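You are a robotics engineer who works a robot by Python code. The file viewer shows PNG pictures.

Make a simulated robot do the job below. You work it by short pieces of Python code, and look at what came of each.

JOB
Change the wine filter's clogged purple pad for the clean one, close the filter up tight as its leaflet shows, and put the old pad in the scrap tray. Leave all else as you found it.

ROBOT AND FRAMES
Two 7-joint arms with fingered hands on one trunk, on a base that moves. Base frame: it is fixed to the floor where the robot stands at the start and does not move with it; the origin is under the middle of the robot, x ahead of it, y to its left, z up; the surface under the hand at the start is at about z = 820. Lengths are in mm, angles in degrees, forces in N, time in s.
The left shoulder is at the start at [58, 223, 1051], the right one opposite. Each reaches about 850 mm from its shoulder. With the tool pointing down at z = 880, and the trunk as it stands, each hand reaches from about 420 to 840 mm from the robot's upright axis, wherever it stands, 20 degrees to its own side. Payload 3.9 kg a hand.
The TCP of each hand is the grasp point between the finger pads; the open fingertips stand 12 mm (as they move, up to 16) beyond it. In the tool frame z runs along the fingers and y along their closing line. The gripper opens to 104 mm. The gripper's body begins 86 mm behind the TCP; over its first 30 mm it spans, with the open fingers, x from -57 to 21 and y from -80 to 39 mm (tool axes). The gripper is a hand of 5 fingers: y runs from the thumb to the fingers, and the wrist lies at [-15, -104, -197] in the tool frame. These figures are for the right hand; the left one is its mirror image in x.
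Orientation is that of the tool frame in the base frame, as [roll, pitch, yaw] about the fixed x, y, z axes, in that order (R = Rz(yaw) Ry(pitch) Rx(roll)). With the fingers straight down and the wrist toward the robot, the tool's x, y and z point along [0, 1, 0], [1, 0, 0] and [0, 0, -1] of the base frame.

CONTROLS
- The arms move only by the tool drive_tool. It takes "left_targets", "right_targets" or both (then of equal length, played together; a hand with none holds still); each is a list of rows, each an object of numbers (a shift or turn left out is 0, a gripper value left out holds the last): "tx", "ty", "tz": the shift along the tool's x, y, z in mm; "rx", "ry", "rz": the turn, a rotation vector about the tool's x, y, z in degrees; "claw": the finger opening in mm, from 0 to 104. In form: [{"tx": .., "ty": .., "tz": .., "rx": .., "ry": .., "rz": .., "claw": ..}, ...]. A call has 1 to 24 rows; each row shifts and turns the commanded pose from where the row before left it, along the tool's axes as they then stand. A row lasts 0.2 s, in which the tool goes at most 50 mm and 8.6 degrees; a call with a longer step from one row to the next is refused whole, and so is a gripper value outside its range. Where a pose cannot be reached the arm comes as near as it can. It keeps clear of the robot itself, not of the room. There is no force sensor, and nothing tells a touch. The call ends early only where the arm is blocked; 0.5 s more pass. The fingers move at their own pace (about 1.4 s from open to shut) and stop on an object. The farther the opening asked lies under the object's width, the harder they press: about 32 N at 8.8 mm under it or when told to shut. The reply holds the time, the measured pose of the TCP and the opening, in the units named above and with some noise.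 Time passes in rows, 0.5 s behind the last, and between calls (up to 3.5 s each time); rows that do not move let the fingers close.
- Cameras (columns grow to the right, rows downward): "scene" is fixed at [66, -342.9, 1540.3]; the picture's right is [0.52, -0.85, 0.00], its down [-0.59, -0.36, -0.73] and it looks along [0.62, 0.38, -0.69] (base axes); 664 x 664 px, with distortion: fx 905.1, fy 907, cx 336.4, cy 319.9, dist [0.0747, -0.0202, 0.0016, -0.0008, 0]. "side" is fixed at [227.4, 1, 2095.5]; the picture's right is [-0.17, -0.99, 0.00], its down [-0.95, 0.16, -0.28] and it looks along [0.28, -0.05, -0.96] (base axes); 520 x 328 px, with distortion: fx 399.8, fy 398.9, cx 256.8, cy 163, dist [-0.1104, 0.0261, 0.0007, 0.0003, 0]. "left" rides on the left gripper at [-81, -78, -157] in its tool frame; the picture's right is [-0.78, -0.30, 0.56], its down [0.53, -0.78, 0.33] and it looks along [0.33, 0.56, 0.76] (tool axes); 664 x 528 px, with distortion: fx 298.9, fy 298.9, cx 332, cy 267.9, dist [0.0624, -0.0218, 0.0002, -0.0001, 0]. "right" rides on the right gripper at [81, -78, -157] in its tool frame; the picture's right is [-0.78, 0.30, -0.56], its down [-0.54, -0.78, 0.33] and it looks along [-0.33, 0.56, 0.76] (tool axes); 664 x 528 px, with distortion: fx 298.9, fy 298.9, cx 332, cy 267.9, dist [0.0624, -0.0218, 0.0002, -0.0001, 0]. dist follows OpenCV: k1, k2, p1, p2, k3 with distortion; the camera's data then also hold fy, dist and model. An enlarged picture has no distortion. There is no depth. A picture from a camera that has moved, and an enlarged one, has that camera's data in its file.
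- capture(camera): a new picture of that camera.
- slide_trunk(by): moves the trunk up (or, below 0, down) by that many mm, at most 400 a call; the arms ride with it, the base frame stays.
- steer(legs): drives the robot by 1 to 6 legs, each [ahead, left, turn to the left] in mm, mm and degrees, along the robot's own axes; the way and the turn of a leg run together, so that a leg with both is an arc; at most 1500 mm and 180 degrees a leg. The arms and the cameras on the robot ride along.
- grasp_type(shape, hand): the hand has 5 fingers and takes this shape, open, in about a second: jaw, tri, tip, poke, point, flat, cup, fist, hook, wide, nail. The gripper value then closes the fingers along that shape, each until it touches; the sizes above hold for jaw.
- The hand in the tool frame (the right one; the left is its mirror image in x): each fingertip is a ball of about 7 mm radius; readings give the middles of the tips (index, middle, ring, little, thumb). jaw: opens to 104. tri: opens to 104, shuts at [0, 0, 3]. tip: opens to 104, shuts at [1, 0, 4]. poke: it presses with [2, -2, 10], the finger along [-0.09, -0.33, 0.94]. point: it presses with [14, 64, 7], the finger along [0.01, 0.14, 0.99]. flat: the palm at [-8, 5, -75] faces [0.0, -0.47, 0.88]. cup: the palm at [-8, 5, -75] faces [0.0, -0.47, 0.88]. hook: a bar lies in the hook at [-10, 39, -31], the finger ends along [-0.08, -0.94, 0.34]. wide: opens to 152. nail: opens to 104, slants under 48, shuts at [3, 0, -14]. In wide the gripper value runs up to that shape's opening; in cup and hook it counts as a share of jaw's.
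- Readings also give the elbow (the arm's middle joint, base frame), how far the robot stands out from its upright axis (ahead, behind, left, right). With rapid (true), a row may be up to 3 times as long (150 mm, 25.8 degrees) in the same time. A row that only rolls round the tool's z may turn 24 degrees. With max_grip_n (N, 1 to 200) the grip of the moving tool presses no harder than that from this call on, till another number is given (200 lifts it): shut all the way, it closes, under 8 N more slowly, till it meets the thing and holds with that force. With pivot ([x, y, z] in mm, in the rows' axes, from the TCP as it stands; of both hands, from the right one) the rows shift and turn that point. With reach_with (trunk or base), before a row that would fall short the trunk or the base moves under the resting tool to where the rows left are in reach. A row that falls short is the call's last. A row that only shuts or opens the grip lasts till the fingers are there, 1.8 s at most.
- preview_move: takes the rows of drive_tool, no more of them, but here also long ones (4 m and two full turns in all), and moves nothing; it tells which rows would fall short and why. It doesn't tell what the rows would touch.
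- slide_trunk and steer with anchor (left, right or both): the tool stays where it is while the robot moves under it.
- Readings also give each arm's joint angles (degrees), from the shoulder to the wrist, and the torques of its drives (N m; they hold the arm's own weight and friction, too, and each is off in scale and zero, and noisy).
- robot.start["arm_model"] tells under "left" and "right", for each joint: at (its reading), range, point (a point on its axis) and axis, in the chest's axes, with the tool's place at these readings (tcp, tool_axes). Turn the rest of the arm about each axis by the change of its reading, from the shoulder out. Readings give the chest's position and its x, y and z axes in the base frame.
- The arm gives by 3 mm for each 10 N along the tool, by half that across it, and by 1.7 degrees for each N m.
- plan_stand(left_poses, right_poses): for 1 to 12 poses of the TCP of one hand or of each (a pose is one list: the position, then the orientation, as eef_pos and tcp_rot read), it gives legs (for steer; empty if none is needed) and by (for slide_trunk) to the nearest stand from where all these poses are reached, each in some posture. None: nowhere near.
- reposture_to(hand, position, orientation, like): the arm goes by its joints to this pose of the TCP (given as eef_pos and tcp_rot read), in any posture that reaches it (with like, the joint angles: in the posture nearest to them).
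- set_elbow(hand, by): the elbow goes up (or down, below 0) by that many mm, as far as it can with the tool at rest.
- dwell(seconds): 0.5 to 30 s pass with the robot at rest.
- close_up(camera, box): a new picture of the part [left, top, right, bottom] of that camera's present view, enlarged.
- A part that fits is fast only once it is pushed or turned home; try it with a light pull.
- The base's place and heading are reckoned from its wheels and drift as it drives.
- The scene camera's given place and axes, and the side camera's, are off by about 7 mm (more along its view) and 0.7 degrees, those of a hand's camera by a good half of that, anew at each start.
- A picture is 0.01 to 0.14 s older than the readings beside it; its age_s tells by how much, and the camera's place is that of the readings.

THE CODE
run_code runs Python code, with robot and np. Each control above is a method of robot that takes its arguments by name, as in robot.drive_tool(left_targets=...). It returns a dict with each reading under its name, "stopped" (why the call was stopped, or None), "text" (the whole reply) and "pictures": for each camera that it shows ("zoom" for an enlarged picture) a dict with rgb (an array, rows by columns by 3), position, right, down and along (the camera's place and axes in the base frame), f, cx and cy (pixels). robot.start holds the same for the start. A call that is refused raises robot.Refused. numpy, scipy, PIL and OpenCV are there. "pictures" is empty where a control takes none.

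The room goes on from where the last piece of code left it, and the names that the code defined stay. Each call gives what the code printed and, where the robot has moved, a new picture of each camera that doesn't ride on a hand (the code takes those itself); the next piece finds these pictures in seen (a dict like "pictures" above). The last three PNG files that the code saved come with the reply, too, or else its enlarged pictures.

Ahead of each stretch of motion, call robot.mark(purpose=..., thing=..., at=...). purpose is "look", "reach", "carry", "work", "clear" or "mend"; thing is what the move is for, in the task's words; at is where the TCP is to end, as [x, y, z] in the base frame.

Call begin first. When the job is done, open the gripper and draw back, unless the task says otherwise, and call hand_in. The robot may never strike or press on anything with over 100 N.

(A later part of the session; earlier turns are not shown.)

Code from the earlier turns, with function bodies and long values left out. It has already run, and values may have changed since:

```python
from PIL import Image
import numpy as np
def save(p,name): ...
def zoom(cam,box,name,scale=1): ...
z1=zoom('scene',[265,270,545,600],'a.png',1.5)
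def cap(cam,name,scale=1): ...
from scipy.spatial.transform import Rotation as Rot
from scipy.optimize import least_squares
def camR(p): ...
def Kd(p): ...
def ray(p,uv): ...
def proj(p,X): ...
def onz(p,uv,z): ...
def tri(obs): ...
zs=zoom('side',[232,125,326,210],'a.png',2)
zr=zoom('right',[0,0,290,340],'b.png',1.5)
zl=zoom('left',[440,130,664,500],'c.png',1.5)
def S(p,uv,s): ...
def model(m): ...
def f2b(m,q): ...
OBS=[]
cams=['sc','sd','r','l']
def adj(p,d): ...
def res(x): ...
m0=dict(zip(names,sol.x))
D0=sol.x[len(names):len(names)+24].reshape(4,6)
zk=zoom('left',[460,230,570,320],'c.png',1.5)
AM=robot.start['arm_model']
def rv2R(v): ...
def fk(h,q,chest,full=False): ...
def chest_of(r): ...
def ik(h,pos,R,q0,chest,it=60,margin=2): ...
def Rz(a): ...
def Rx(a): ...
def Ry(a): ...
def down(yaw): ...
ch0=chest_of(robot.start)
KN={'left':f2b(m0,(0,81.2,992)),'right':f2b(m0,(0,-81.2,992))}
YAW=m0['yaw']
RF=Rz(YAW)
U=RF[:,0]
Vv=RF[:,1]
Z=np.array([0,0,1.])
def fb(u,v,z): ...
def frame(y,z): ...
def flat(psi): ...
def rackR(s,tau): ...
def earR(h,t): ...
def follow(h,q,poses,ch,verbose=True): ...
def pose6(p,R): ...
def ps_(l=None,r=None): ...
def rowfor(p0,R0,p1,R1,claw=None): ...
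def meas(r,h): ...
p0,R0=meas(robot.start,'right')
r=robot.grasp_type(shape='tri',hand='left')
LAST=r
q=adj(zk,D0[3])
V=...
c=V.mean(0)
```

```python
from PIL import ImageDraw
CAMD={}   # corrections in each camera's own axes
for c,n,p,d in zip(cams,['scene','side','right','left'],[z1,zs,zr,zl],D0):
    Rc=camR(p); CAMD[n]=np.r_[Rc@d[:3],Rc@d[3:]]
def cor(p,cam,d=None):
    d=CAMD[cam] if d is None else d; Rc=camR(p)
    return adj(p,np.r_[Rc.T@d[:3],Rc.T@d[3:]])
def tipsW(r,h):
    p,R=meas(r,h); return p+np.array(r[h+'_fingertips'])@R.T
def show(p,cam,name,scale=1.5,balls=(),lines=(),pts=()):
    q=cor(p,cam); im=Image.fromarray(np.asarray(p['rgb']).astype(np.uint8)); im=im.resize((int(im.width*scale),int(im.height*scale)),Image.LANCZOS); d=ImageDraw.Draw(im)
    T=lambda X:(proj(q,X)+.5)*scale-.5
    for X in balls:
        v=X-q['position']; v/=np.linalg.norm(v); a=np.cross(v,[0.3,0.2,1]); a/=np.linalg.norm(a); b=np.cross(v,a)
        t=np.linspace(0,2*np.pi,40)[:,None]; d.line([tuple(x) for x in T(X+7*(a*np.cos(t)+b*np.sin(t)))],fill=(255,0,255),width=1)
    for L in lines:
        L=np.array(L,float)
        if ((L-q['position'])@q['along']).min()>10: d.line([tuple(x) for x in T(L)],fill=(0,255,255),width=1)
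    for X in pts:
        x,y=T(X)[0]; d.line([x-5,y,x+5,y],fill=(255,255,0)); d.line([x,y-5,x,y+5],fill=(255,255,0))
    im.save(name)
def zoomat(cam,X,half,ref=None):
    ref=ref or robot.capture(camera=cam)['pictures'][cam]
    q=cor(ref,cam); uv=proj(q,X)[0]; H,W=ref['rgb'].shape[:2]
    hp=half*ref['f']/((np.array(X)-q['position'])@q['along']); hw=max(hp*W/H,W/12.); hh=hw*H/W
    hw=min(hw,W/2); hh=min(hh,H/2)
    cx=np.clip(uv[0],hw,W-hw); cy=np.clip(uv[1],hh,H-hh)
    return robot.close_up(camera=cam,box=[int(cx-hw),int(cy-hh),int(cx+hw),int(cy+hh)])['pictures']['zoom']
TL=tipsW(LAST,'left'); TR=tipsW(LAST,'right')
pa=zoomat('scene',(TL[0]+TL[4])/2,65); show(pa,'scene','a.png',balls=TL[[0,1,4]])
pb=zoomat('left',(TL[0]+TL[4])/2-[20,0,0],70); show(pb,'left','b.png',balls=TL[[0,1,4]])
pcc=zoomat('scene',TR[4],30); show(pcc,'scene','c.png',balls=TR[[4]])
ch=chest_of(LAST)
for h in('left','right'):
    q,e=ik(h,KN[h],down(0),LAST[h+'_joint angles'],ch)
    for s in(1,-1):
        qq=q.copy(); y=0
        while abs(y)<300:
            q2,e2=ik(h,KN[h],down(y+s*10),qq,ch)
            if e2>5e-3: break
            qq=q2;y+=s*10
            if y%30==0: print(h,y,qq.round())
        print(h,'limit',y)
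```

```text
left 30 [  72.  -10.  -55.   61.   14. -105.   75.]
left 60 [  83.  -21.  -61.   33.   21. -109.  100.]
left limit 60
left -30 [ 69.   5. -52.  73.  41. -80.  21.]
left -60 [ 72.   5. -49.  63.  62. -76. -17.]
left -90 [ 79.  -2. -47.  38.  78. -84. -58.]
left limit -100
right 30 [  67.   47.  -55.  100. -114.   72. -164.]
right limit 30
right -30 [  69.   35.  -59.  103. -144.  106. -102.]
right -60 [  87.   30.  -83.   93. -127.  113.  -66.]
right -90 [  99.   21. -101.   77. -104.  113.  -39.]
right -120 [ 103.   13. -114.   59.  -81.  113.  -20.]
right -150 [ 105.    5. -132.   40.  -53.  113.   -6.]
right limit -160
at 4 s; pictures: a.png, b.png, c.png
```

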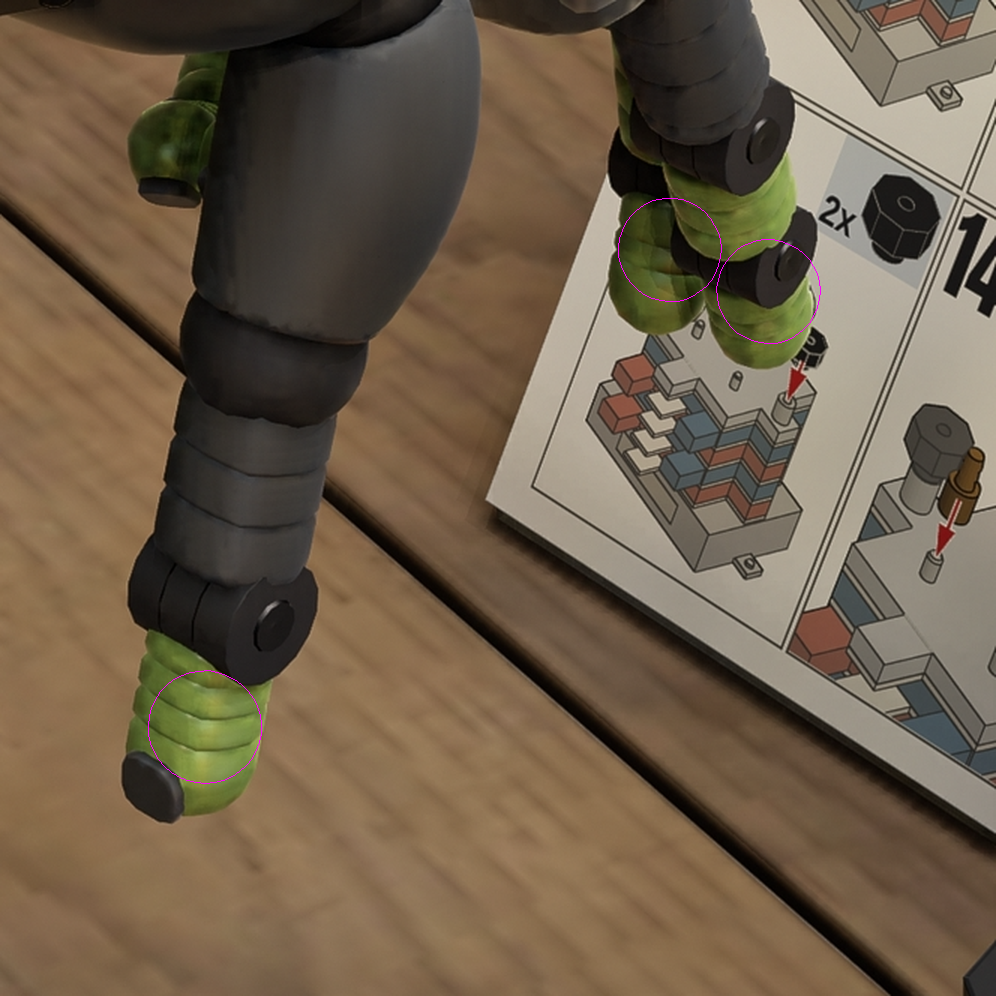

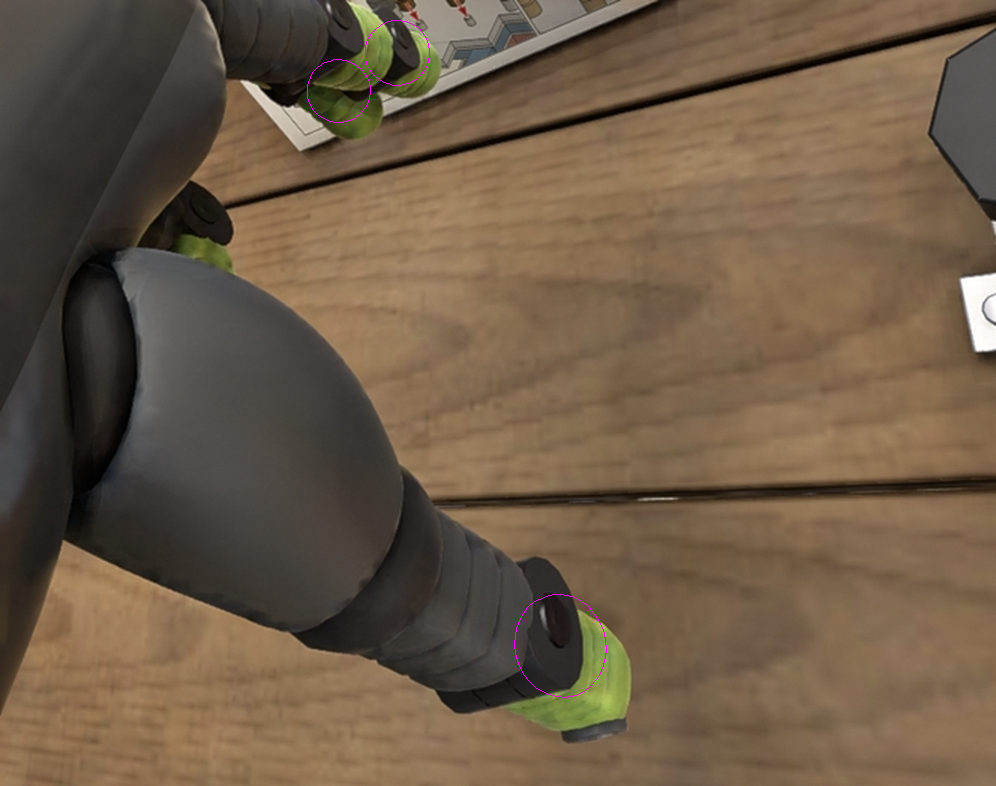

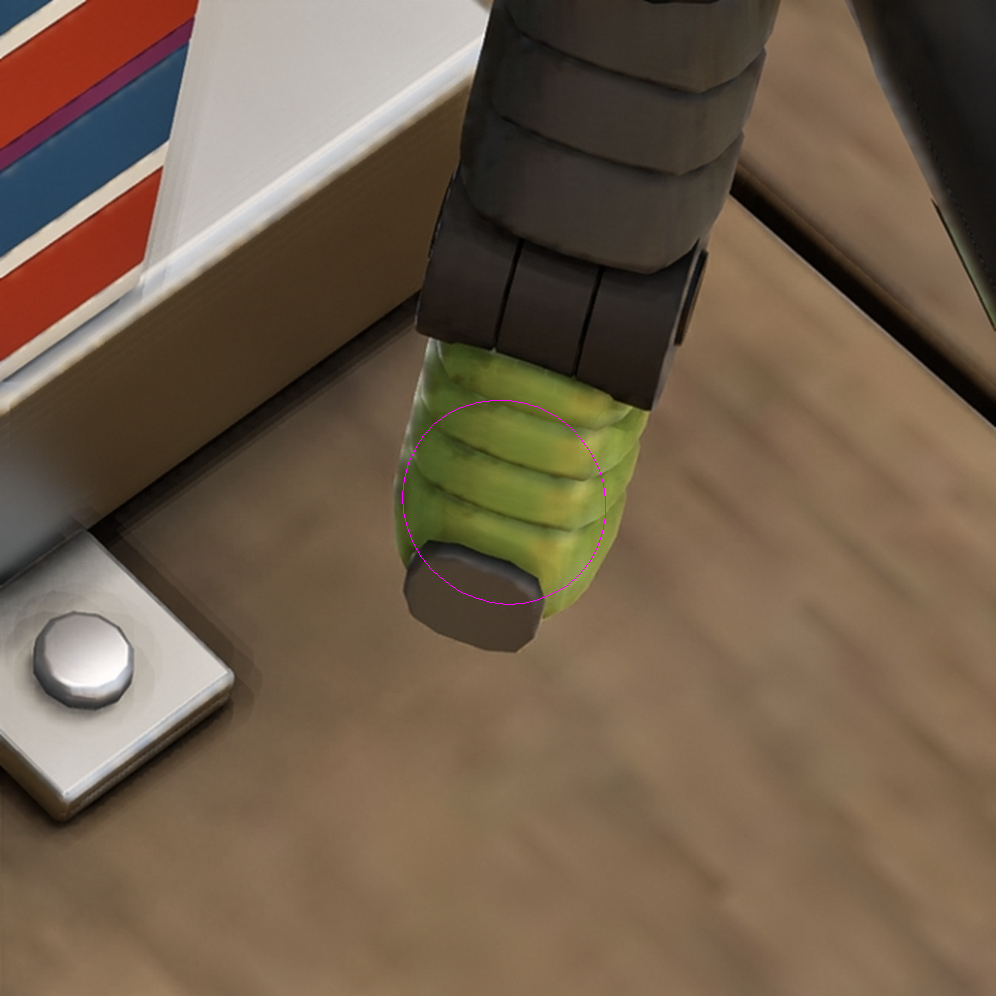

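```python
ch1=chest_of(LAST)
def chs(dx,dy,hd,c=ch1): return (Rz(hd)@(c[0]-[-1.8,3,0])+[dx-1.8,dy+3,0],Rz(hd)@c[1])
def yawrange(h,ch,q0):
    q,e=ik(h,KN[h],down(0),q0,ch); out=[]
    for s in(-1,1):
        qq=q.copy(); y=0
        while abs(y)<300:
            q2,e2=ik(h,KN[h],down(y+s*10),qq,ch,it=25,margin=4)
            if e2>5e-3 or q2[3]<25: break
            qq=q2;y+=s*10
        out.append(y)
    return out
for st in[(60,0,0),(90,0,0),(90,-40,0),(90,30,-10),(120,0,0),(110,-60,5)]:
    ch=chs(*st); print('stand',st,'edge',-192-((np.array([st[0],st[1],0])-fb(0,0,0))@U).round(),[yawrange(h,ch,LAST[h+'_joint angles']) for h in('left','right')])
    qL=follow('left',LAST['left_joint angles'],[('ear',fb(0,88,911),earR('left',25)),('park',fb(-75,315+88,829),earR('left',25))],ch)
    qR=follow('right',LAST['right_joint angles'],[('ear',fb(0,-88,911),earR('right',25)),('park',fb(-75,315-88,829),earR('right',25))],ch)
    follow('right',qR,[('mid',fb(-60,-50,1050),frame(-Vv,-Z+U)),('tab',fb(-97,0,901),flat(0)),('tabback',fb(-130,0,901),flat(0)),('tabup',fb(-97,0,1000),flat(0)),('rackup',fb(250,-381,1040),rackR(-1,10))],ch)
```

```text
stand (60, 0, 0) edge 319.0 [[-130, 80], [-300, 40]]
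   ear [ 48.  13. -43.  88.  45. -70.  34.] err 0.000 worst 0.000 elbow [321. 285. 978.] wrist [ 528.   91. 1083.]
   park [ 43.  37. -28.  63.  79. -65. -16.] err 0.000 worst 0.000 elbow [266. 413. 999.] wrist [ 569.  412. 1001.]
   ear [  42.   57.  -52.  122. -146.   68.  -92.] err 0.000 worst 0.000 elbow [ 209. -490. 1051.] wrist [ 398. -255. 1083.]
   park [  62.    4.  -87.   83. -162.   74.  -65.] err 0.000 worst 0.001 elbow [ 362. -226. 1026.] wrist [ 439.   66. 1001.]
   mid [ 118.   10. -118.  113.  -91.  113.   40.] err 0.000 worst 0.001 elbow [ 373. -260. 1324.] wrist [ 383.    6. 1179.]
   tab [  89.    5. -126.  118. -143.  104.  145.] err 0.000 worst 0.000 elbow [ 404. -235. 1162.] wrist [ 291.   -2. 1005.]
   tabback [  87.    2. -125.  120. -142.  109.  149.] err 0.000 worst 0.000 elbow [ 402. -215. 1149.] wrist [ 260.   10. 1005.]
   tabup [ 100.    9. -114.  127. -132.  108.  140.] err 0.000 worst 0.000 elbow [ 401. -257. 1225.] wrist [ 291.   -2. 1104.]
   rackup [ 106.   32. -133.   30.  -91.   85.  -72.] err 0.000 worst 0.000 elbow [ 356. -385. 1248.] wrist [ 652. -448. 1232.]
stand (90, 0, 0) edge 291.0 [[-150, 90], [-300, 40]]
   ear [ 45.  15. -44.  95.  43. -72.  38.] err 0.000 worst 0.000 elbow [338. 296. 967.] wrist [ 528.   91. 1083.]
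   park [ 37.  42. -27.  72.  80. -63. -12.] err 0.000 worst 0.000 elbow [266. 434. 994.] wrist [ 569.  412. 1001.]
   ear [  40.   61.  -52.  128. -148.   68.  -88.] err 0.000 worst 0.000 elbow [ 223. -501. 1059.] wrist [ 398. -255. 1083.]
   park [  63.    5.  -91.   89. -162.   78.  -60.] err 0.000 worst 0.001 elbow [ 394. -233. 1030.] wrist [ 439.   66. 1001.]
   mid [ 119.    9. -117.  118.  -87.  113.   45.] err 0.000 worst 0.001 elbow [ 400. -256. 1331.] wrist [ 383.    6. 1179.]
   tab [  91.    1. -129.  122. -139.  106.  153.] err 0.000 worst 0.000 elbow [ 434. -212. 1170.] wrist [ 291.   -2. 1005.]
   tabback [  88.   -3. -128.  124. -137.  111.  156.] err 0.000 worst 0.000 elbow [ 432. -190. 1154.] wrist [ 260.   10. 1005.]
   tabup [ 101.    5. -116.  131. -128.  110.  147.] err 0.000 worst 0.000 elbow [ 431. -236. 1235.] wrist [ 291.   -2. 1104.]
   rackup [ 115.   39. -139.   48.  -92.   84.  -63.] err 0.000 worst 0.000 elbow [ 354. -419. 1278.] wrist [ 652. -448. 1232.]
stand (90, -40, 0) edge 277.0 [[-160, 110], [-300, 40]]
   ear [ 44.  20. -41.  98.  47. -72.  35.] err 0.000 worst 0.000 elbow [327. 285. 967.] wrist [ 528.   91. 1083.]
   park [ 38.  43. -24.  67.  83. -66. -19.] err 0.000 worst 0.000 elbow [ 266.  400. 1000.] wrist [ 569.  412. 1001.]
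   ear [  42.   53.  -55.  129. -152.   75.  -86.] err 0.000 worst 0.000 elbow [ 250. -516. 1036.] wrist [ 398. -255. 1083.]
   park [  63.   -2.  -90.   82. -162.   78.  -60.] err 0.000 worst 0.001 elbow [ 392. -232. 1030.] wrist [ 439.   66. 1001.]
   mid [ 119.    2. -116.  112.  -84.  113.   46.] err 0.000 worst 0.001 elbow [ 402. -256. 1330.] wrist [ 383.    6. 1179.]
   tab [  94.   -8. -129.  116. -132.  102.  155.] err 0.000 worst 0.000 elbow [ 429. -200. 1188.] wrist [ 291.   -2. 1005.]
   tabback [  92.  -12. -128.  117. -130.  107.  159.] err 0.000 worst 0.000 elbow [ 424. -180. 1175.] wrist [ 260.   10. 1005.]
   tabup [ 105.   -3. -116.  124. -122.  106.  149.] err 0.000 worst 0.000 elbow [ 426. -227. 1254.] wrist [ 291.   -2. 1104.]
   rackup [ 117.   37. -141.   55.  -90.   86.  -56.] err 0.000 worst 0.000 elbow [ 355. -452. 1291.] wrist [ 652. -448. 1232.]
stand (90, 30, -10) edge 301.0 [[-170, 110], [-300, 30]]
   ear [ 42.  22. -41. 102.  39. -73.  46.] err 0.000 worst 0.000 elbow [371. 320. 962.] wrist [ 528.   91. 1083.]
   park [ 22.  54. -21.  85.  83. -55.  -3.] err 0.000 worst 0.000 elbow [ 276.  489. 1010.] wrist [ 569.  412. 1001.]
   ear [  45.   51.  -53.  119. -143.   66. -101.] err 0.000 worst 0.000 elbow [ 180. -461. 1036.] wrist [ 398. -255. 1083.]
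   park [  61.    0.  -90.   86. -162.   73.  -68.] err 0.000 worst 0.000 elbow [ 349. -223. 1023.] wrist [ 439.   66. 1001.]
   mid [ 117.    6. -115.  115.  -95.  113.   37.] err 0.000 worst 0.001 elbow [ 360. -261. 1320.] wrist [ 383.    6. 1179.]
   tab [  85.    4. -124.  121. -151.  105.  139.] err 0.000 worst 0.000 elbow [ 386. -255. 1142.] wrist [ 291.   -2. 1005.]
   tabback [  83.    1. -124.  123. -150.  111.  142.] err 0.000 worst 0.000 elbow [ 387. -237. 1127.] wrist [ 260.   10. 1005.]
   tabup [  95.    7. -111.  129. -139.  110.  133.] err 0.000 worst 0.000 elbow [ 385. -273. 1201.] wrist [ 291.   -2. 1104.]
   rackup [  95.   14. -127.    4.  -90.   83.  -89.] err 0.037 worst 0.037 elbow [ 374. -309. 1198.] wrist [ 651. -430. 1217.]
stand (120, 0, 0) edge 263.0 [[-170, 100], [-300, 40]]
   ear [ 43.  17. -45. 102.  41. -74.  42.] err 0.000 worst 0.000 elbow [355. 306. 958.] wrist [ 528.   91. 1083.]
   park [ 31.  46. -27.  80.  82. -61.  -8.] err 0.000 worst 0.000 elbow [268. 453. 995.] wrist [ 569.  412. 1001.]
   ear [  37.   64.  -53.  134. -151.   69.  -84.] err 0.000 worst 0.000 elbow [ 237. -512. 1068.] wrist [ 398. -255. 1083.]
   park [  64.    6.  -94.   94. -162.   81.  -55.] err 0.000 worst 0.000 elbow [ 426. -235. 1034.] wrist [ 439.   66. 1001.]
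   mid [ 120.    8. -116.  123.  -83.  113.   51.] err 0.001 worst 0.001 elbow [ 429. -250. 1336.] wrist [ 383.    6. 1179.]
   tab [  92.   -4. -131.  125. -135.  107.  161.] err 0.000 worst 0.000 elbow [ 462. -183. 1177.] wrist [ 291.   -2. 1005.]
   tabback [  89.   -8. -130.  126. -132.  113.  164.] err 0.000 worst 0.000 elbow [ 458. -161. 1159.] wrist [ 260.   10. 1005.]
   tabup [ 103.    1. -117.  134. -123.  112.  155.] err 0.000 worst 0.000 elbow [ 460. -211. 1243.] wrist [ 291.   -2. 1104.]
   rackup [ 122.   43. -145.   61.  -92.   84.  -57.] err 0.000 worst 0.005 elbow [ 356. -440. 1299.] wrist [ 652. -448. 1232.]
stand (110, -60, 5) edge 251.0 [[-170, 110], [-290, 50]]
   ear [ 44.  19. -43.  99.  48. -72.  33.] err 0.000 worst 0.000 elbow [320. 276. 964.] wrist [ 528.   91. 1083.]
   park [ 41.  40. -27.  64.  83. -68. -22.] err 0.000 worst 0.000 elbow [ 267.  380. 1000.] wrist [ 569.  412. 1001.]
   ear [  39.   58.  -55.  136. -156.   80.  -78.] err 0.000 worst 0.000 elbow [ 292. -537. 1044.] wrist [ 398. -255. 1083.]
   park [  63.    0.  -92.   85. -162.   82.  -54.] err 0.000 worst 0.000 elbow [ 431. -236. 1032.] wrist [ 439.   66. 1001.]
   mid [ 120.    2. -116.  115.  -77.  113.   53.] err 0.001 worst 0.001 elbow [ 438. -248. 1335.] wrist [ 383.    6. 1179.]
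   tab [  98.  -14. -132.  117. -123.  100.  165.] err 0.000 worst 0.000 elbow [ 451. -160. 1208.] wrist [ 291.   -2. 1005.]
   tabback [  95.  -18. -130.  118. -120.  104.  169.] err 0.000 worst 0.000 elbow [ 442. -139. 1196.] wrist [ 260.   10. 1005.]
   tabup [ 110.   -8. -118.  125. -113.  104.  159.] err 0.000 worst 0.000 elbow [ 449. -192. 1278.] wrist [ 291.   -2. 1104.]
   rackup [ 127.   48. -145.   72.  -94.   89.  -48.] err 0.000 worst 0.000 elbow [ 362. -497. 1307.] wrist [ 652. -448. 1232.]
at 4 s; pictures: none, as the robot has not moved
```

```python
robot.mark(purpose='reach',thing='left knob of the wine filter',at=[float(x) for x in KN['left']])
r=robot.steer(legs=[[100,-25,0]],anchor='both'); LAST=r; print(r['text'])
zl2=zoom('left',[440,130,664,500],'a.png',1.5)
zr2=zoom('right',[0,0,290,340],'b.png',1.5)
```

```text
t: 6.4
left_eef_pos: [602.9, 61.8, 1028.8]
left_tcp_rot: [-179.9, -0.1, 90.0]
left_grip_width: 102.3
left_shape: tri
left_fingertips: [[-7.7, 58.0, 3.4], [9.4, 59.5, 3.9], [24.9, -8.7, -55.8], [36.3, -8.2, -62.1], [-0.4, -60.4, 1.5]]
left_joint angles: [62.4, 21.2, -46.1, 109.2, 33.3, -108.7, 52.6]
left_joint torques: [15.28, -0.27, 5.81, 2.54, -0.81, 0.68, 0.06]
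left_elbow: [399.4, 300.5, 1049.9]
right_eef_pos: [474.1, -279.2, 1039.6]
right_tcp_rot: [-179.9, -0.2, 90.0]
right_grip_width: 103.5
right_shape: jaw
right_fingertips: [[5.7, 58.1, 2.1], [-9.6, 58.8, 3.4], [-28.5, 59.1, -0.2], [-43.1, 57.4, -18.4], [0.6, -59.0, 2.0]]
right_joint angles: [63.8, 69.5, -46.7, 139.3, -116.9, 91.6, -118.8]
right_joint torques: [8.18, 3.71, 4.93, 0.0, -0.69, -0.5, -0.13]
right_elbow: [242.0, -549.8, 1142.1]
trunk travel left (down, up): [-304.0, 87.0]
robot x, y, heading: [98.0, -24.5, -0.0]
stands out: [577.0, 365.0, 401.0, 598.0]
chest position: [82.0, -26.2, 1190.6]
chest axes: [[0.9996, -0.0002, -0.0295], [0.0002, 1.0, 0.0011], [0.0295, -0.0011, 0.9996]]
at 6 s; pictures: scene, side, a.png, b.png
```

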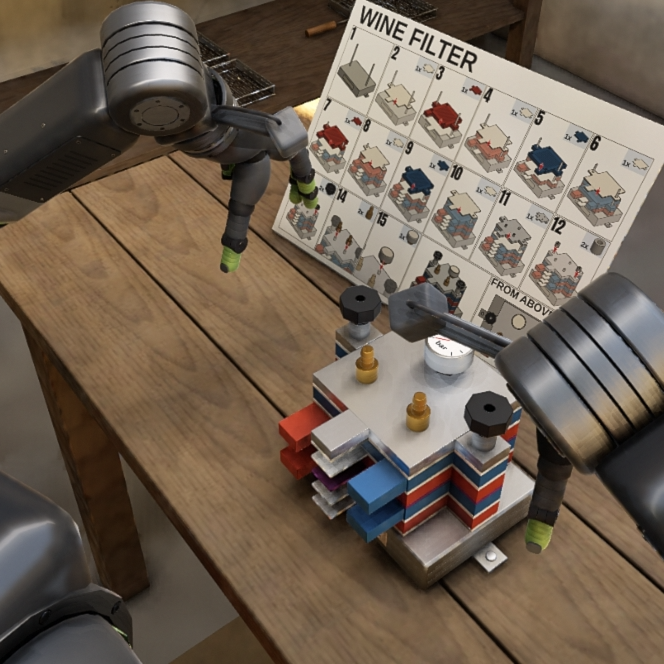

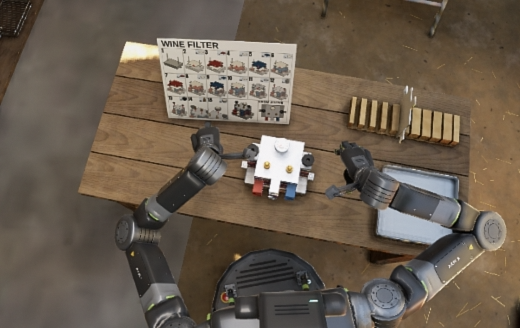

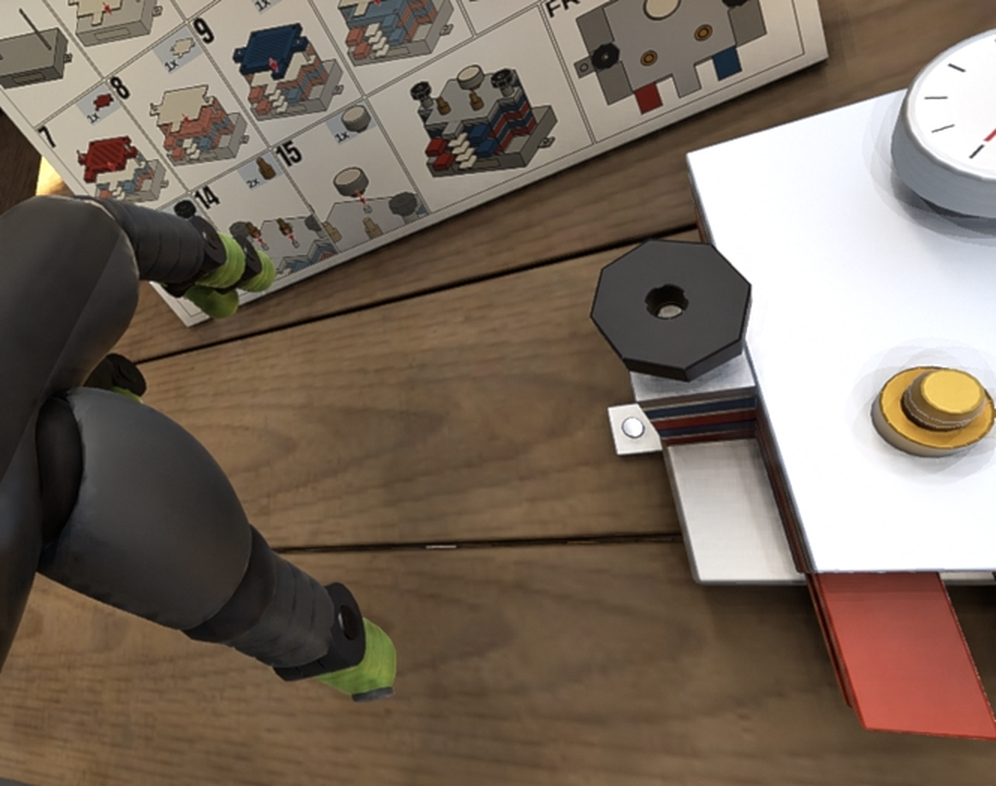

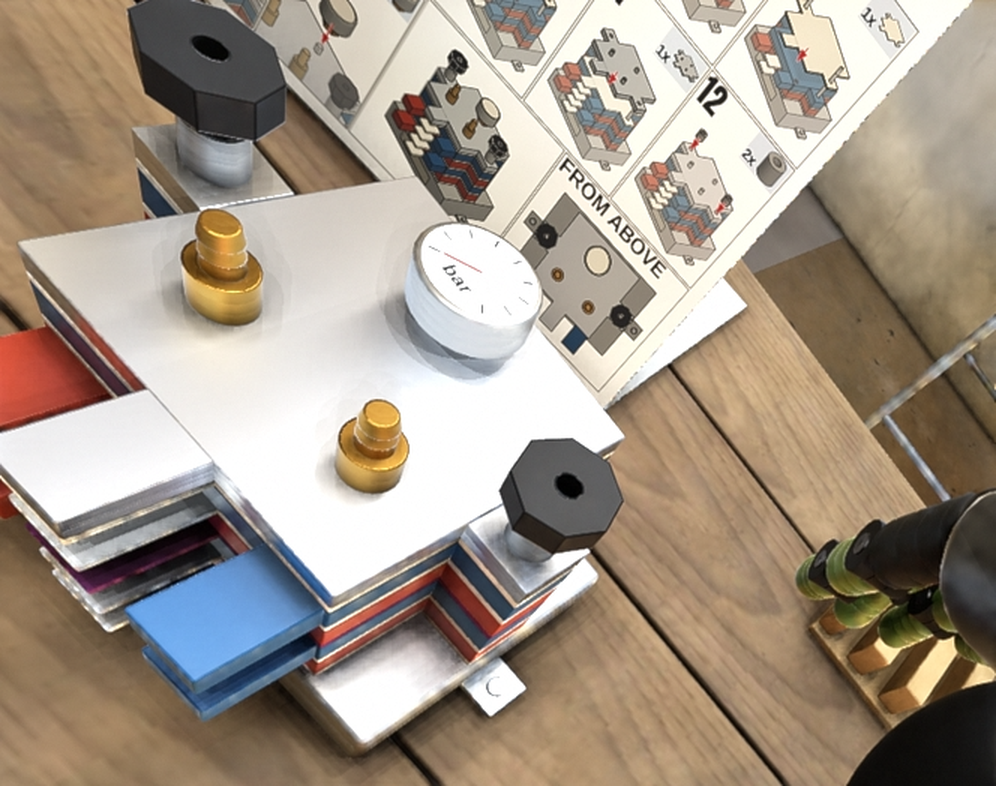

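```python
CMD={h:meas(LAST,h) for h in('left','right')}
CLAW={'left':104,'right':104}
def seglen(a,b,vmax,wmax,rollmax=16):
    d=np.linalg.norm(b[0]-a[0]); rv=np.degrees(Rot.from_matrix(a[1].T@b[1]).as_rotvec()); ang=np.linalg.norm(rv)
    return max(d/vmax,ang/wmax,1e-6)
def interp(a,b,f):
    rv=Rot.from_matrix(a[1].T@b[1]).as_rotvec(); return (a[0]+(b[0]-a[0])*f,a[1]@rv2R(rv*f))
def path(h,wps,v=40,w=8,start=None,ease=True):
    """wps: (pos,R[,claw[,vmax]]) -> list of (pos,R,claw), one for each row"""
    cur=start or CMD[h]; cl=CLAW[h]; out=[]
    for i,wp in enumerate(wps):
        b=(np.array(wp[0],float),wp[1]); c=wp[2] if len(wp)>2 and wp[2] is not None else cl; vv=wp[3] if len(wp)>3 else v
        n=int(np.ceil(seglen(cur,b,vv,w)-1e-6)); n=max(n,1)
        for k in range(1,n+1): out.append(interp(cur,b,k/n)+(cl+(c-cl)*k/n,))
        cur=b; cl=c
    return out
def torows(h,P,start=None):
    cur=start or CMD[h]; rows=[]
    for p,R,c in P:
        d=rowfor(cur[0],cur[1],p,R,c); rows.append({k:(0.0 if abs(x)<1e-6 else x) for k,x in d.items()}); cur=(p,R)
    return rows
def brief(r,hs):
    for h in hs:
        p,R=meas(r,h); e=p-CMD[h][0]; a=np.degrees(Rot.from_matrix(R@CMD[h][1].T).as_rotvec())
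        print(h,'t',r['t'],'pos',p,'err',e,'rot err',a,'grip',r[h+'_grip_width'],'q',np.round(r[h+'_joint angles']))
def run(left=None,right=None,quiet=False,**kw):
    global LAST
    PP={h:list(P) for h,P in(('left',left),('right',right)) if P}
    n=max(len(P) for P in PP.values())
    for P in PP.values(): P+= [P[-1]]*(n-len(P))
    k=int(np.ceil(n/24)); sz=int(np.ceil(n/k))
    for i in range(0,n,sz):
        r=robot.drive_tool(**{h+'_targets':torows(h,P[i:i+sz]) for h,P in PP.items()},**kw); LAST=r
        for h,P in PP.items(): e=P[i:i+sz][-1]; CMD[h]=(e[0],e[1]); CLAW[h]=e[2]
        if r['stopped'] or 'short' in r['text']:
            print('STOPPED',r['stopped']); print(r['text']); brief(r,PP); raise RuntimeError('stopped')
    if not quiet: brief(r,PP)
    return r
def prev(h,wps,start=None):
    r=robot.preview_move(**{h+'_targets':torows(h,[(np.array(w[0],float),w[1],None) for w in wps],start)}); print(r['text'])
KL=KN['left'].copy()
prev('left',[(KL+[0,0,32],down(-133.2)),(KL,down(-133.2)),(KL,down(-43.2)),(KL,down(46.8)),(KL,down(91.8))])
```

```text
every row is in reach
left fingertips at the last pose, as now bent (base frame): [[595.0, 17.0, 989.0], [578.0, 17.0, 988.0], [564.0, -50.0, 1048.0], [553.0, -51.0, 1054.0], [591.0, -102.0, 990.0]]
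at 6 s; pictures: scene, side
```

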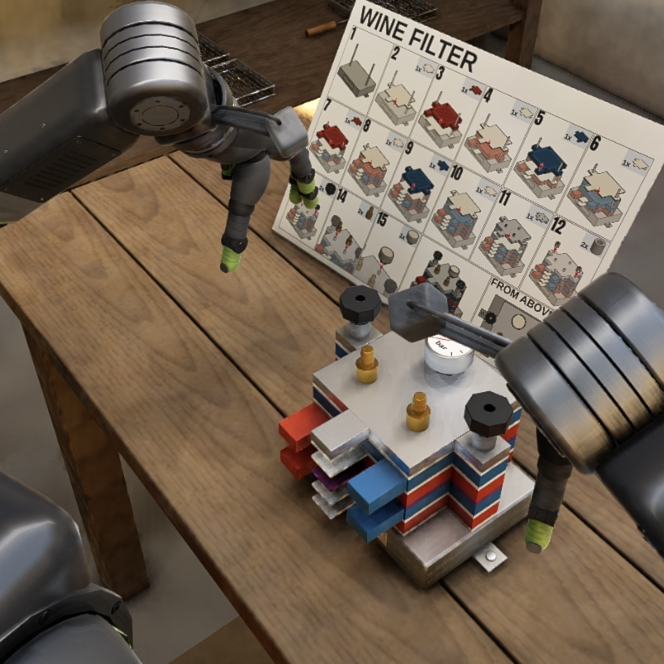

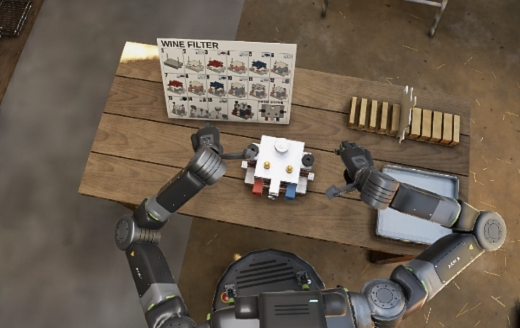

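```python
r=run(left=path('left',[(KL+[0,0,30],down(-133.2),56)]))
print(r['left_fingertips'])
def wire(m=None,top=True):
    m=m or m0; a,b,e,el,tl,tw,zt=[m[k] for k in('a','b','e','el','tl','tw','zt')]
    return outline(m,zt)
def outline(m,z,ov=0,off=(0,0)):
    a,b,e,el,tl,tw=[m[k] for k in('a','b','e','el','tl','tw')]
    P=[(-b,a),(-e,a),(-e,a+el),(e,a+el),(e,a),(b,a),(b,-a),(e,-a),(e,-a-el),(-e,-a-el),(-e,-a),(-b,-a),(-b,ov-tw),(-b-tl,ov-tw),(-b-tl,ov+tw),(-b,ov+tw),(-b,a)]
    return f2b(m,[(u+off[0],v+off[1],z) for u,v in P])
def octa(c,z,ang=24.3,r=18.7): return np.array([[c[0]+r*np.cos(np.radians(ang+45*k)),c[1]+r*np.sin(np.radians(ang+45*k)),z] for k in range(9)])
def circ(c,z,r): return np.array([[c[0]+r*np.cos(t),c[1]+r*np.sin(t),z] for t in np.linspace(0,2*np.pi,33)])
T=tipsW(r,'left')
pl3=zoomat('left',fb(0,20,960),110); show(pl3,'left','a.png',balls=T[[0,1,4]],lines=[wire(),octa(KN['left'],m0['zk']),octa(KN['right'],m0['zk'])])
p_=zoomat('scene',KL+[0,0,10],55); show(p_,'scene','b.png',balls=T[[0,1,4]],lines=[wire(),octa(KN['left'],m0['zk'])])
```

```text
left t 10.8 pos [ 590.6  -42.5 1019.8] err [ 1.1  0.3 -2.2] rot err [ 0.1  0.1 -0.2] grip 56.4 q [  83.    6.  -62.   55.  104. -103.  -80.]
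[[-7.5, 35.3, 3.6], [8.7, 34.8, 3.4], [25.2, -7.2, -55.4], [36.3, -8.2, -62.1], [-0.2, -36.9, 3.0]]
at 11 s; pictures: scene, side, a.png, b.png
```

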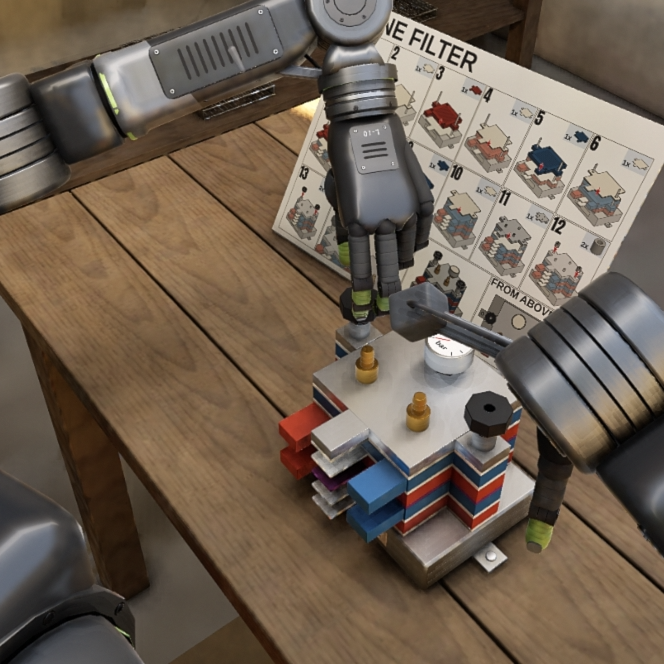

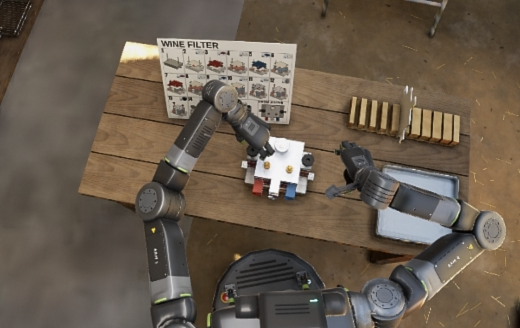

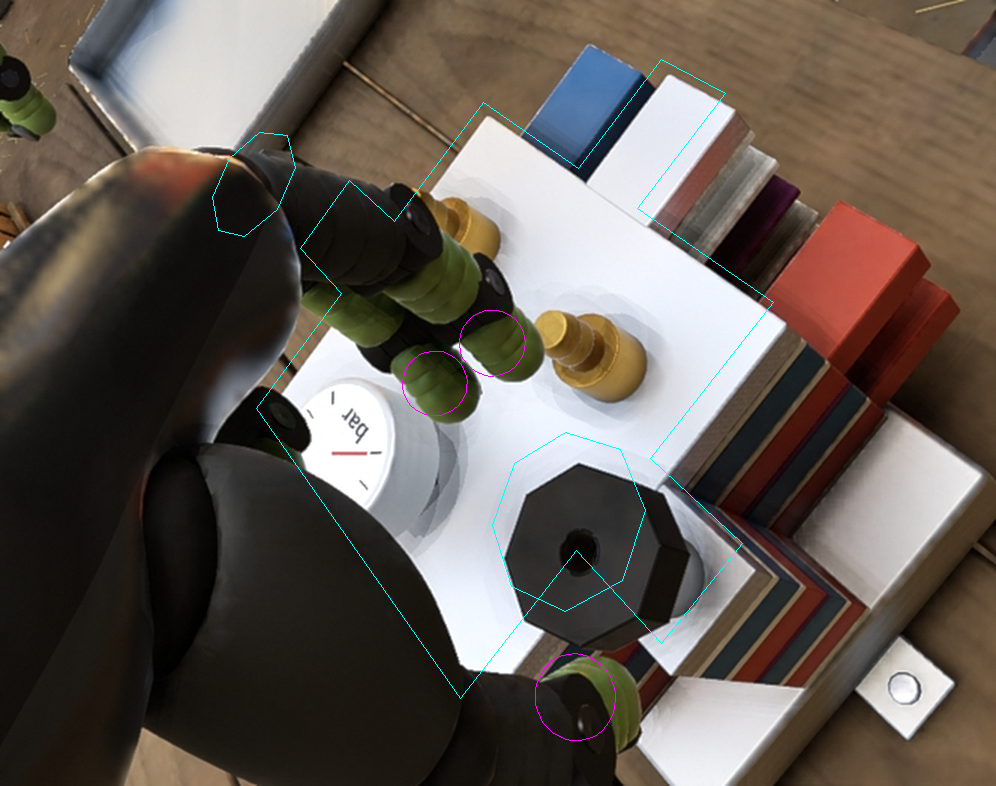

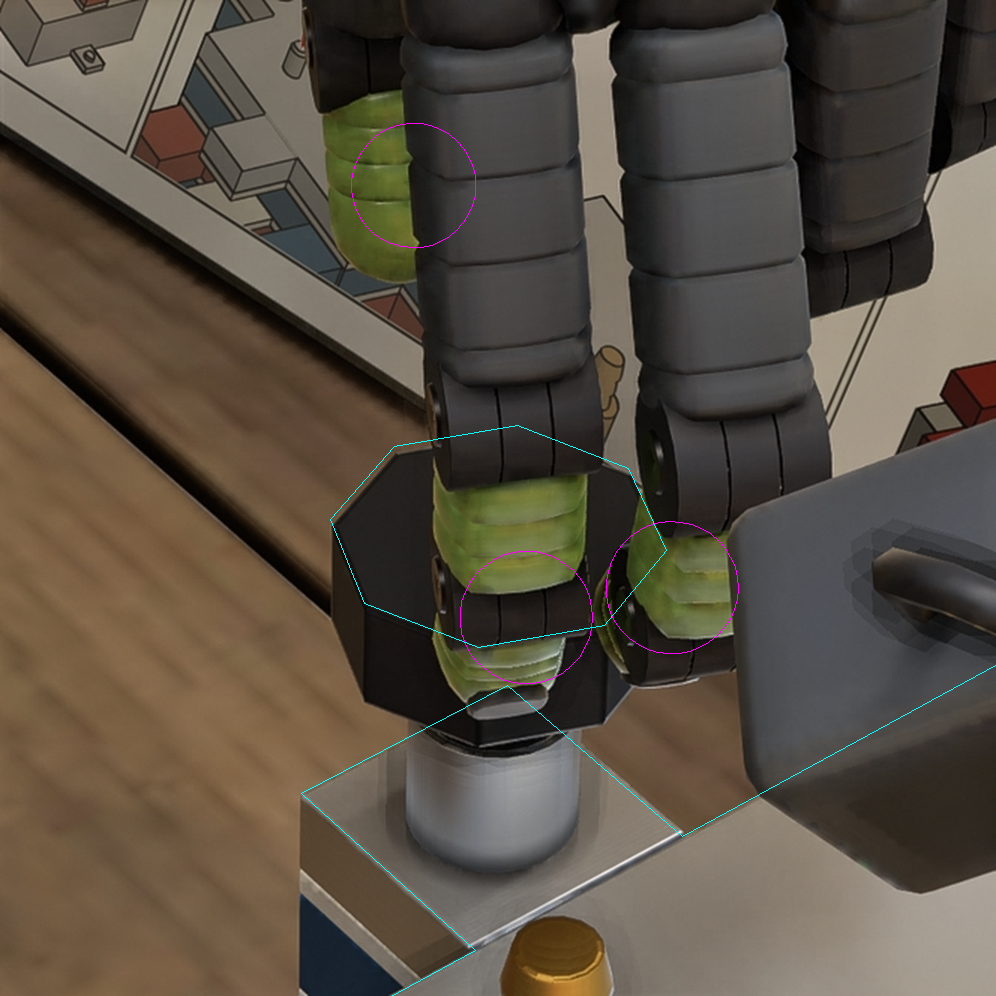

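```python
def model2(m):
    M=model(m); zt=m['zt']
    M.update(LearRoot=(-m['e'],m['a'],zt),LearOB=(m['e'],m['a']+m['el'],zt),LearRB=(m['e'],m['a'],zt),earRB=(m['e'],-m['a'],zt),
      boltL=(0,m['boltv'],zt-m['boltz']),boltR=(0,-m['boltv'],zt-m['boltz']),
      baseFL=(-m['baseu'],m['basev'],zt-m['basez']),baseFR=(-m['baseu'],-m['basev'],zt-m['basez']),baseBL=(m['baseu'],m['basev'],zt-m['basez']),baseBR=(m['baseu'],-m['basev'],zt-m['basez']))
    return M
m0.update(boltv=111,boltz=127.7,baseu=68,basev=98,basez=94.5)
CN={'sc':'scene','sd':'side','r':'right','l':'left'}
OB=[(k,CN[c],p,uv) for k,c,p,uv in OBS if c in('sc','sd')]
def add(p,cam,d,s=1.5):
    for k,uv in d.items(): OB.append((k,cam)+S(p,uv,s))
add(pl3,'left',dict(FR=(486,117),FL=(787,323),tabOR=(667,75),tabOL=(736,108),tabRR=(586,182),tabRL=(651,226),LearRoot=(663,483),LearOF=(755,567),LearOB=(673,676),knobL=(579,553),boltL=(905,688),redOL=(920,246),redOR=(843,202),blueOR=(589,45),blueOL=(643,73),barbL=(552,330)))
add(zl2,'left',dict(knobL=(666,302),BL=(687,154),FL=(815,572),barbL=(951,393),redOL=(865,727),boltL=(633,427),baseFL=(697,581)))
add(zr2,'right',dict(knobL=(208,47),knobR=(568,485),FL=(19,243),FR=(332,597),BL=(415,177),BR=(623,438),tabOR=(58,526),tabRL=(146,390),tabRR=(213,463),barbL=(219,225),barbR=(380,414),blueOL=(127,609),blueOR=(191,683),boltR=(495,686)))
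CAMS=['scene','side','right','left']; PRI=[]
def BA(extra=None,verbose=True):
    global m0
    nm=list(m0.keys()); n=len(nm)
    pics={}
    for k,c,p,uv in OB: pics.setdefault(id(p),(p,c,[]))[2].append((k,uv))
    hp=[i for i,(p,c,_) in pics.items() if c in('left','right')]
    def res(x,detail=False):
        m=dict(zip(nm,x[:n])); D=x[n:n+24].reshape(4,6); E=x[n+24:].reshape(-1,6); M=model2(m); r=[]
        for i,(p,c,L) in pics.items():
            d=D[CAMS.index(c)]+(E[hp.index(i)] if i in hp else 0); q=cor(p,c,d)
            X=f2b(m,[M[k] for k,_ in L]); dist=np.linalg.norm(X-q['position'],axis=1)[:,None]
            e=(proj(q,X)-np.array([uv for _,uv in L]))*dist/p['f']; r+=list(e.ravel()/0.4)
            if detail: print(c,len(L),'rms %.2f'%np.sqrt((e**2).mean()),[(k,np.round(x,1).tolist()) for (k,_),x in zip(L,e) if np.abs(x).max()>1.0],E[hp.index(i)].round(2).tolist() if i in hp else '')
        for i in range(4):
            s=(5,0.45) if i<2 else (2.5,0.25)
            r+=list(D[i,:3]/s[0])+list(D[i,3:]/s[1])
        r+=list((E/[.35,.35,.35,.08,.08,.08]).ravel())
        for f in PRI: r+=list(np.ravel(f(m,D)))
        return np.array(r)
    x=np.r_[[m0[k] for k in nm],np.ravel([CAMD[c] for c in CAMS]),np.zeros(6*len(hp))]
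    s=least_squares(res,x,loss='soft_l1',f_scale=2); m0=dict(zip(nm,map(float,s.x[:n])))
    for i,c in enumerate(CAMS): CAMD[c]=s.x[n+6*i:n+6*i+6]
    if verbose:
        res(s.x,True); print({k:round(v,1) for k,v in m0.items()}); print({c:CAMD[c].round(2).tolist() for c in CAMS})
        print('sd',np.sqrt(np.diag(np.linalg.pinv(s.jac.T@s.jac)))[:4].round(2).tolist())
    globals().update(YAW=m0['yaw'],RF=Rz(m0['yaw']),U=Rz(m0['yaw'])[:,0],Vv=Rz(m0['yaw'])[:,1])
    print('knobs',fb(0,m0['rv'],m0['zk']),fb(0,-m0['rv'],m0['zk']))
BA()
show(pl3,'left','a.png',balls=T[[0,1,4]],lines=[wire(),octa(fb(0,m0['rv'],0),m0['zk'])])
show(p_,'scene','b.png',balls=T[[0,1,4]],lines=[wire(),octa(fb(0,m0['rv'],0),m0['zk'])])
```

```text
scene 17 rms 0.42 [('blueOL', [0.5, -1.6])] 
side 20 rms 0.44 [('FR', [0.0, 1.1]), ('redOR', [-0.3, 1.1])] 
scene 13 rms 0.31 [] 
scene 11 rms 0.24 [] 
left 16 rms 0.46 [('tabRL', [-1.1, 0.3]), ('LearOF', [0.5, 1.0])] [0.09, 0.03, 0.21, 0.03, 0.02, -0.01]
left 7 rms 0.28 [] [-0.1, -0.1, -0.17, -0.05, -0.02, 0.02]
right 14 rms 0.53 [('tabOR', [-1.6, -1.1])] [-0.06, -0.04, -0.05, -0.02, 0.02, -0.03]
{'cx': 565.4, 'cy': -117.6, 'yaw': -20.5, 'zt': 953.1, 'a': 65.2, 'b': 65.2, 'e': 15.5, 'el': 32.1, 'tl': 39.8, 'tw': 13.4, 'rv': 81.6, 'zk': 996.0, 'tt': 12.2, 'tp': 3.5, 'tb': 16.1, 'bu': -30.0, 'bv': 33.9, 'bz': 986.9, 'ov': 49.9, 'boltv': 111.3, 'boltz': 127.8, 'baseu': 68.2, 'basev': 98.5, 'basez': 96.6}
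{'scene': [2.72, 4.77, 5.99, 0.6, -0.29, -0.43], 'side': [-3.1, -4.7, -2.66, -0.03, -0.3, 0.23], 'right': [-3.61, -2.13, -2.8, -0.21, 0.25, -0.29], 'left': [-0.19, -5.44, 2.09, -0.17, 0.02, 0.16]}
sd [0.54, 0.7, 0.17, 2.56]
knobs [594.  -41.2 996. ] [ 536.8 -194.1  996. ]
at 11 s; pictures: a.png, b.png
```

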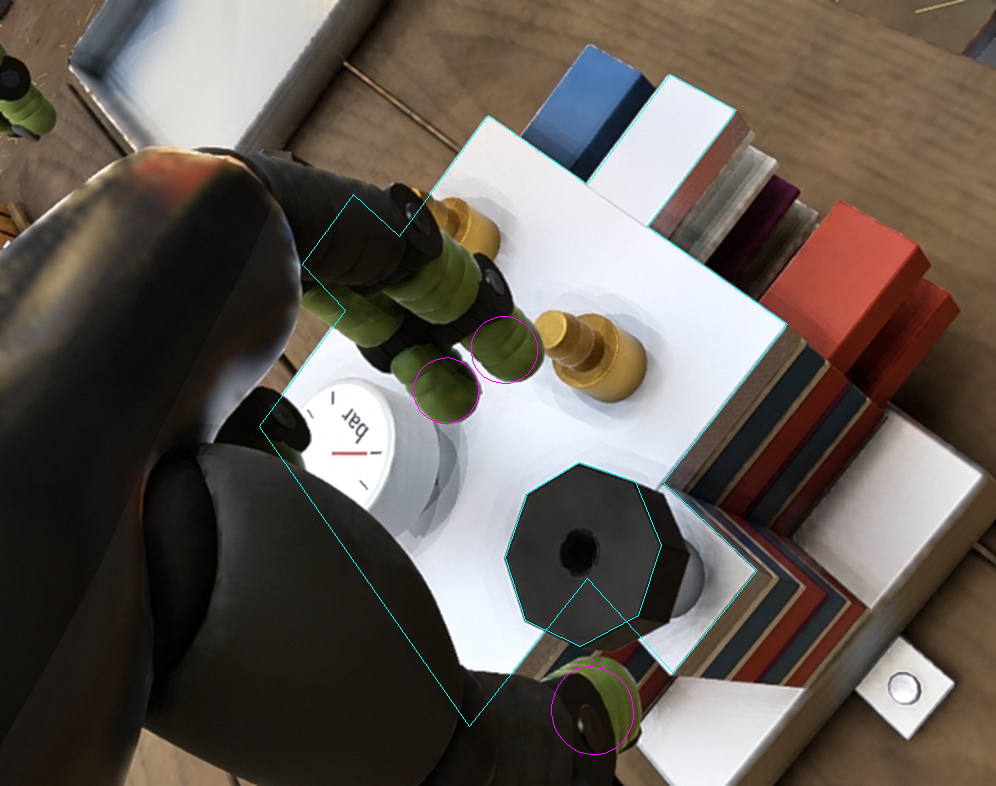

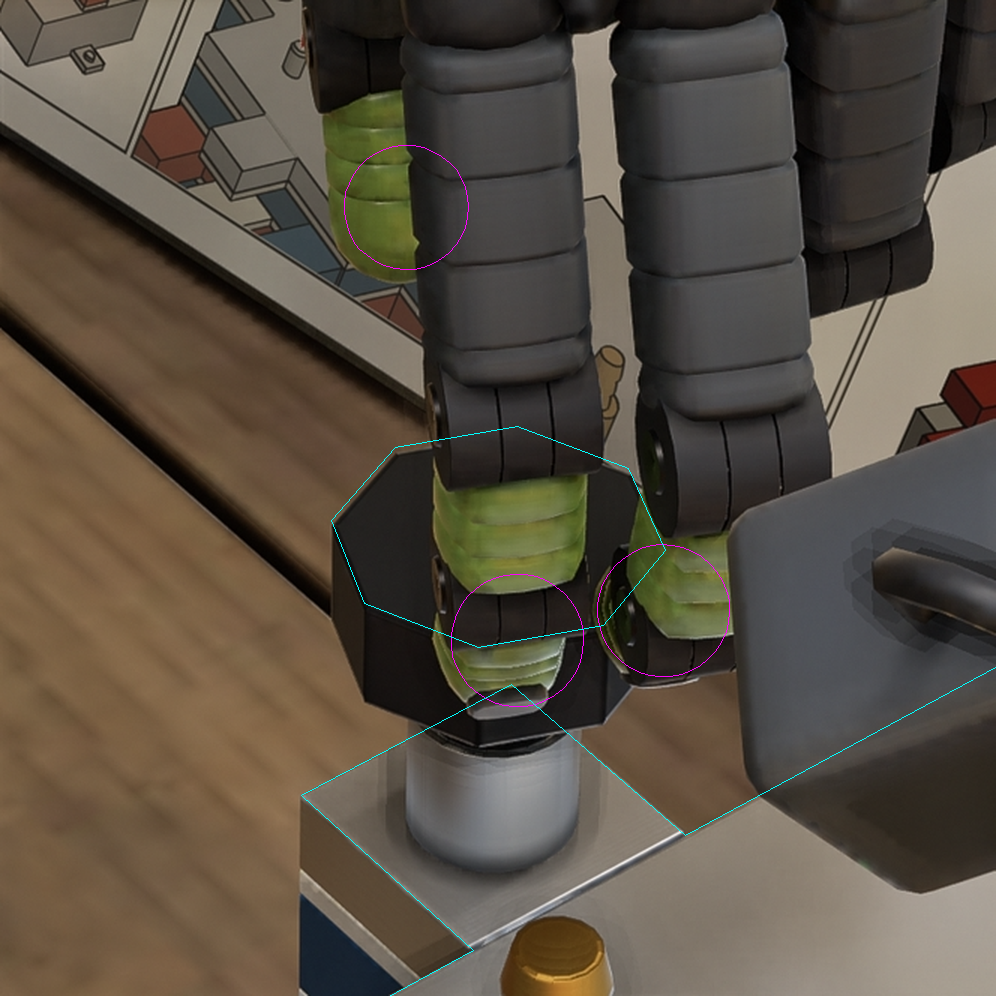

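```python
def sync(h,f=1.0):
    p,R=meas(LAST,h); CMD[h]=(CMD[h][0]+f*(p-CMD[h][0]),CMD[h][1])
def grip(h,c): return [(CMD[h][0],CMD[h][1],c)]
def roll(p,y0,y1,c,step=15):
    n=int(np.ceil(abs(y1-y0)/step)); w=np.ones(n+1); w[0]=w[-1]=.5; f=np.cumsum(w)/w.sum()
    return [(np.array(p,float),down(y0+(y1-y0)*x),c) for x in f]
def mk(purpose,thing,at): robot.mark(purpose=purpose,thing=thing,at=[round(float(x),1) for x in at])
sync('left',.7)
KL=fb(0,m0['rv'],992.5)
mk('reach','left knob of the wine filter',KL)
run(left=path('left',[(KL,down(-133.2),52,15)])+[(KL,down(-133.2),0)])
print(LAST['left_fingertips'],LAST['left_joint torques'])
pa=zoomat('left',KL,45); show(pa,'left','a.png',balls=tipsW(LAST,'left')[[0,1,4]],lines=[octa(KL,m0['zk'])])
pb=zoomat('scene',KL,45); show(pb,'scene','b.png',balls=tipsW(LAST,'left')[[0,1,4]],lines=[octa(KL,m0['zk'])])
```

```text
left t 13.9 pos [594.1 -41.5 992.6] err [ 0.1 -0.3  0.1] rot err [ 0.1  0.1 -0.2] grip 24.6 q [ 82.   6. -67.  54. 106. -99. -83.]
[[-10.2, 19.1, 3.0], [10.6, 22.0, 4.2], [25.1, -6.5, -63.6], [37.0, -6.1, -69.0], [0.3, -20.3, 2.7]] [19.63, -2.23, 6.94, 2.91, 1.03, 0.5, 0.16]
at 14 s; pictures: scene, side, a.png, b.png
```

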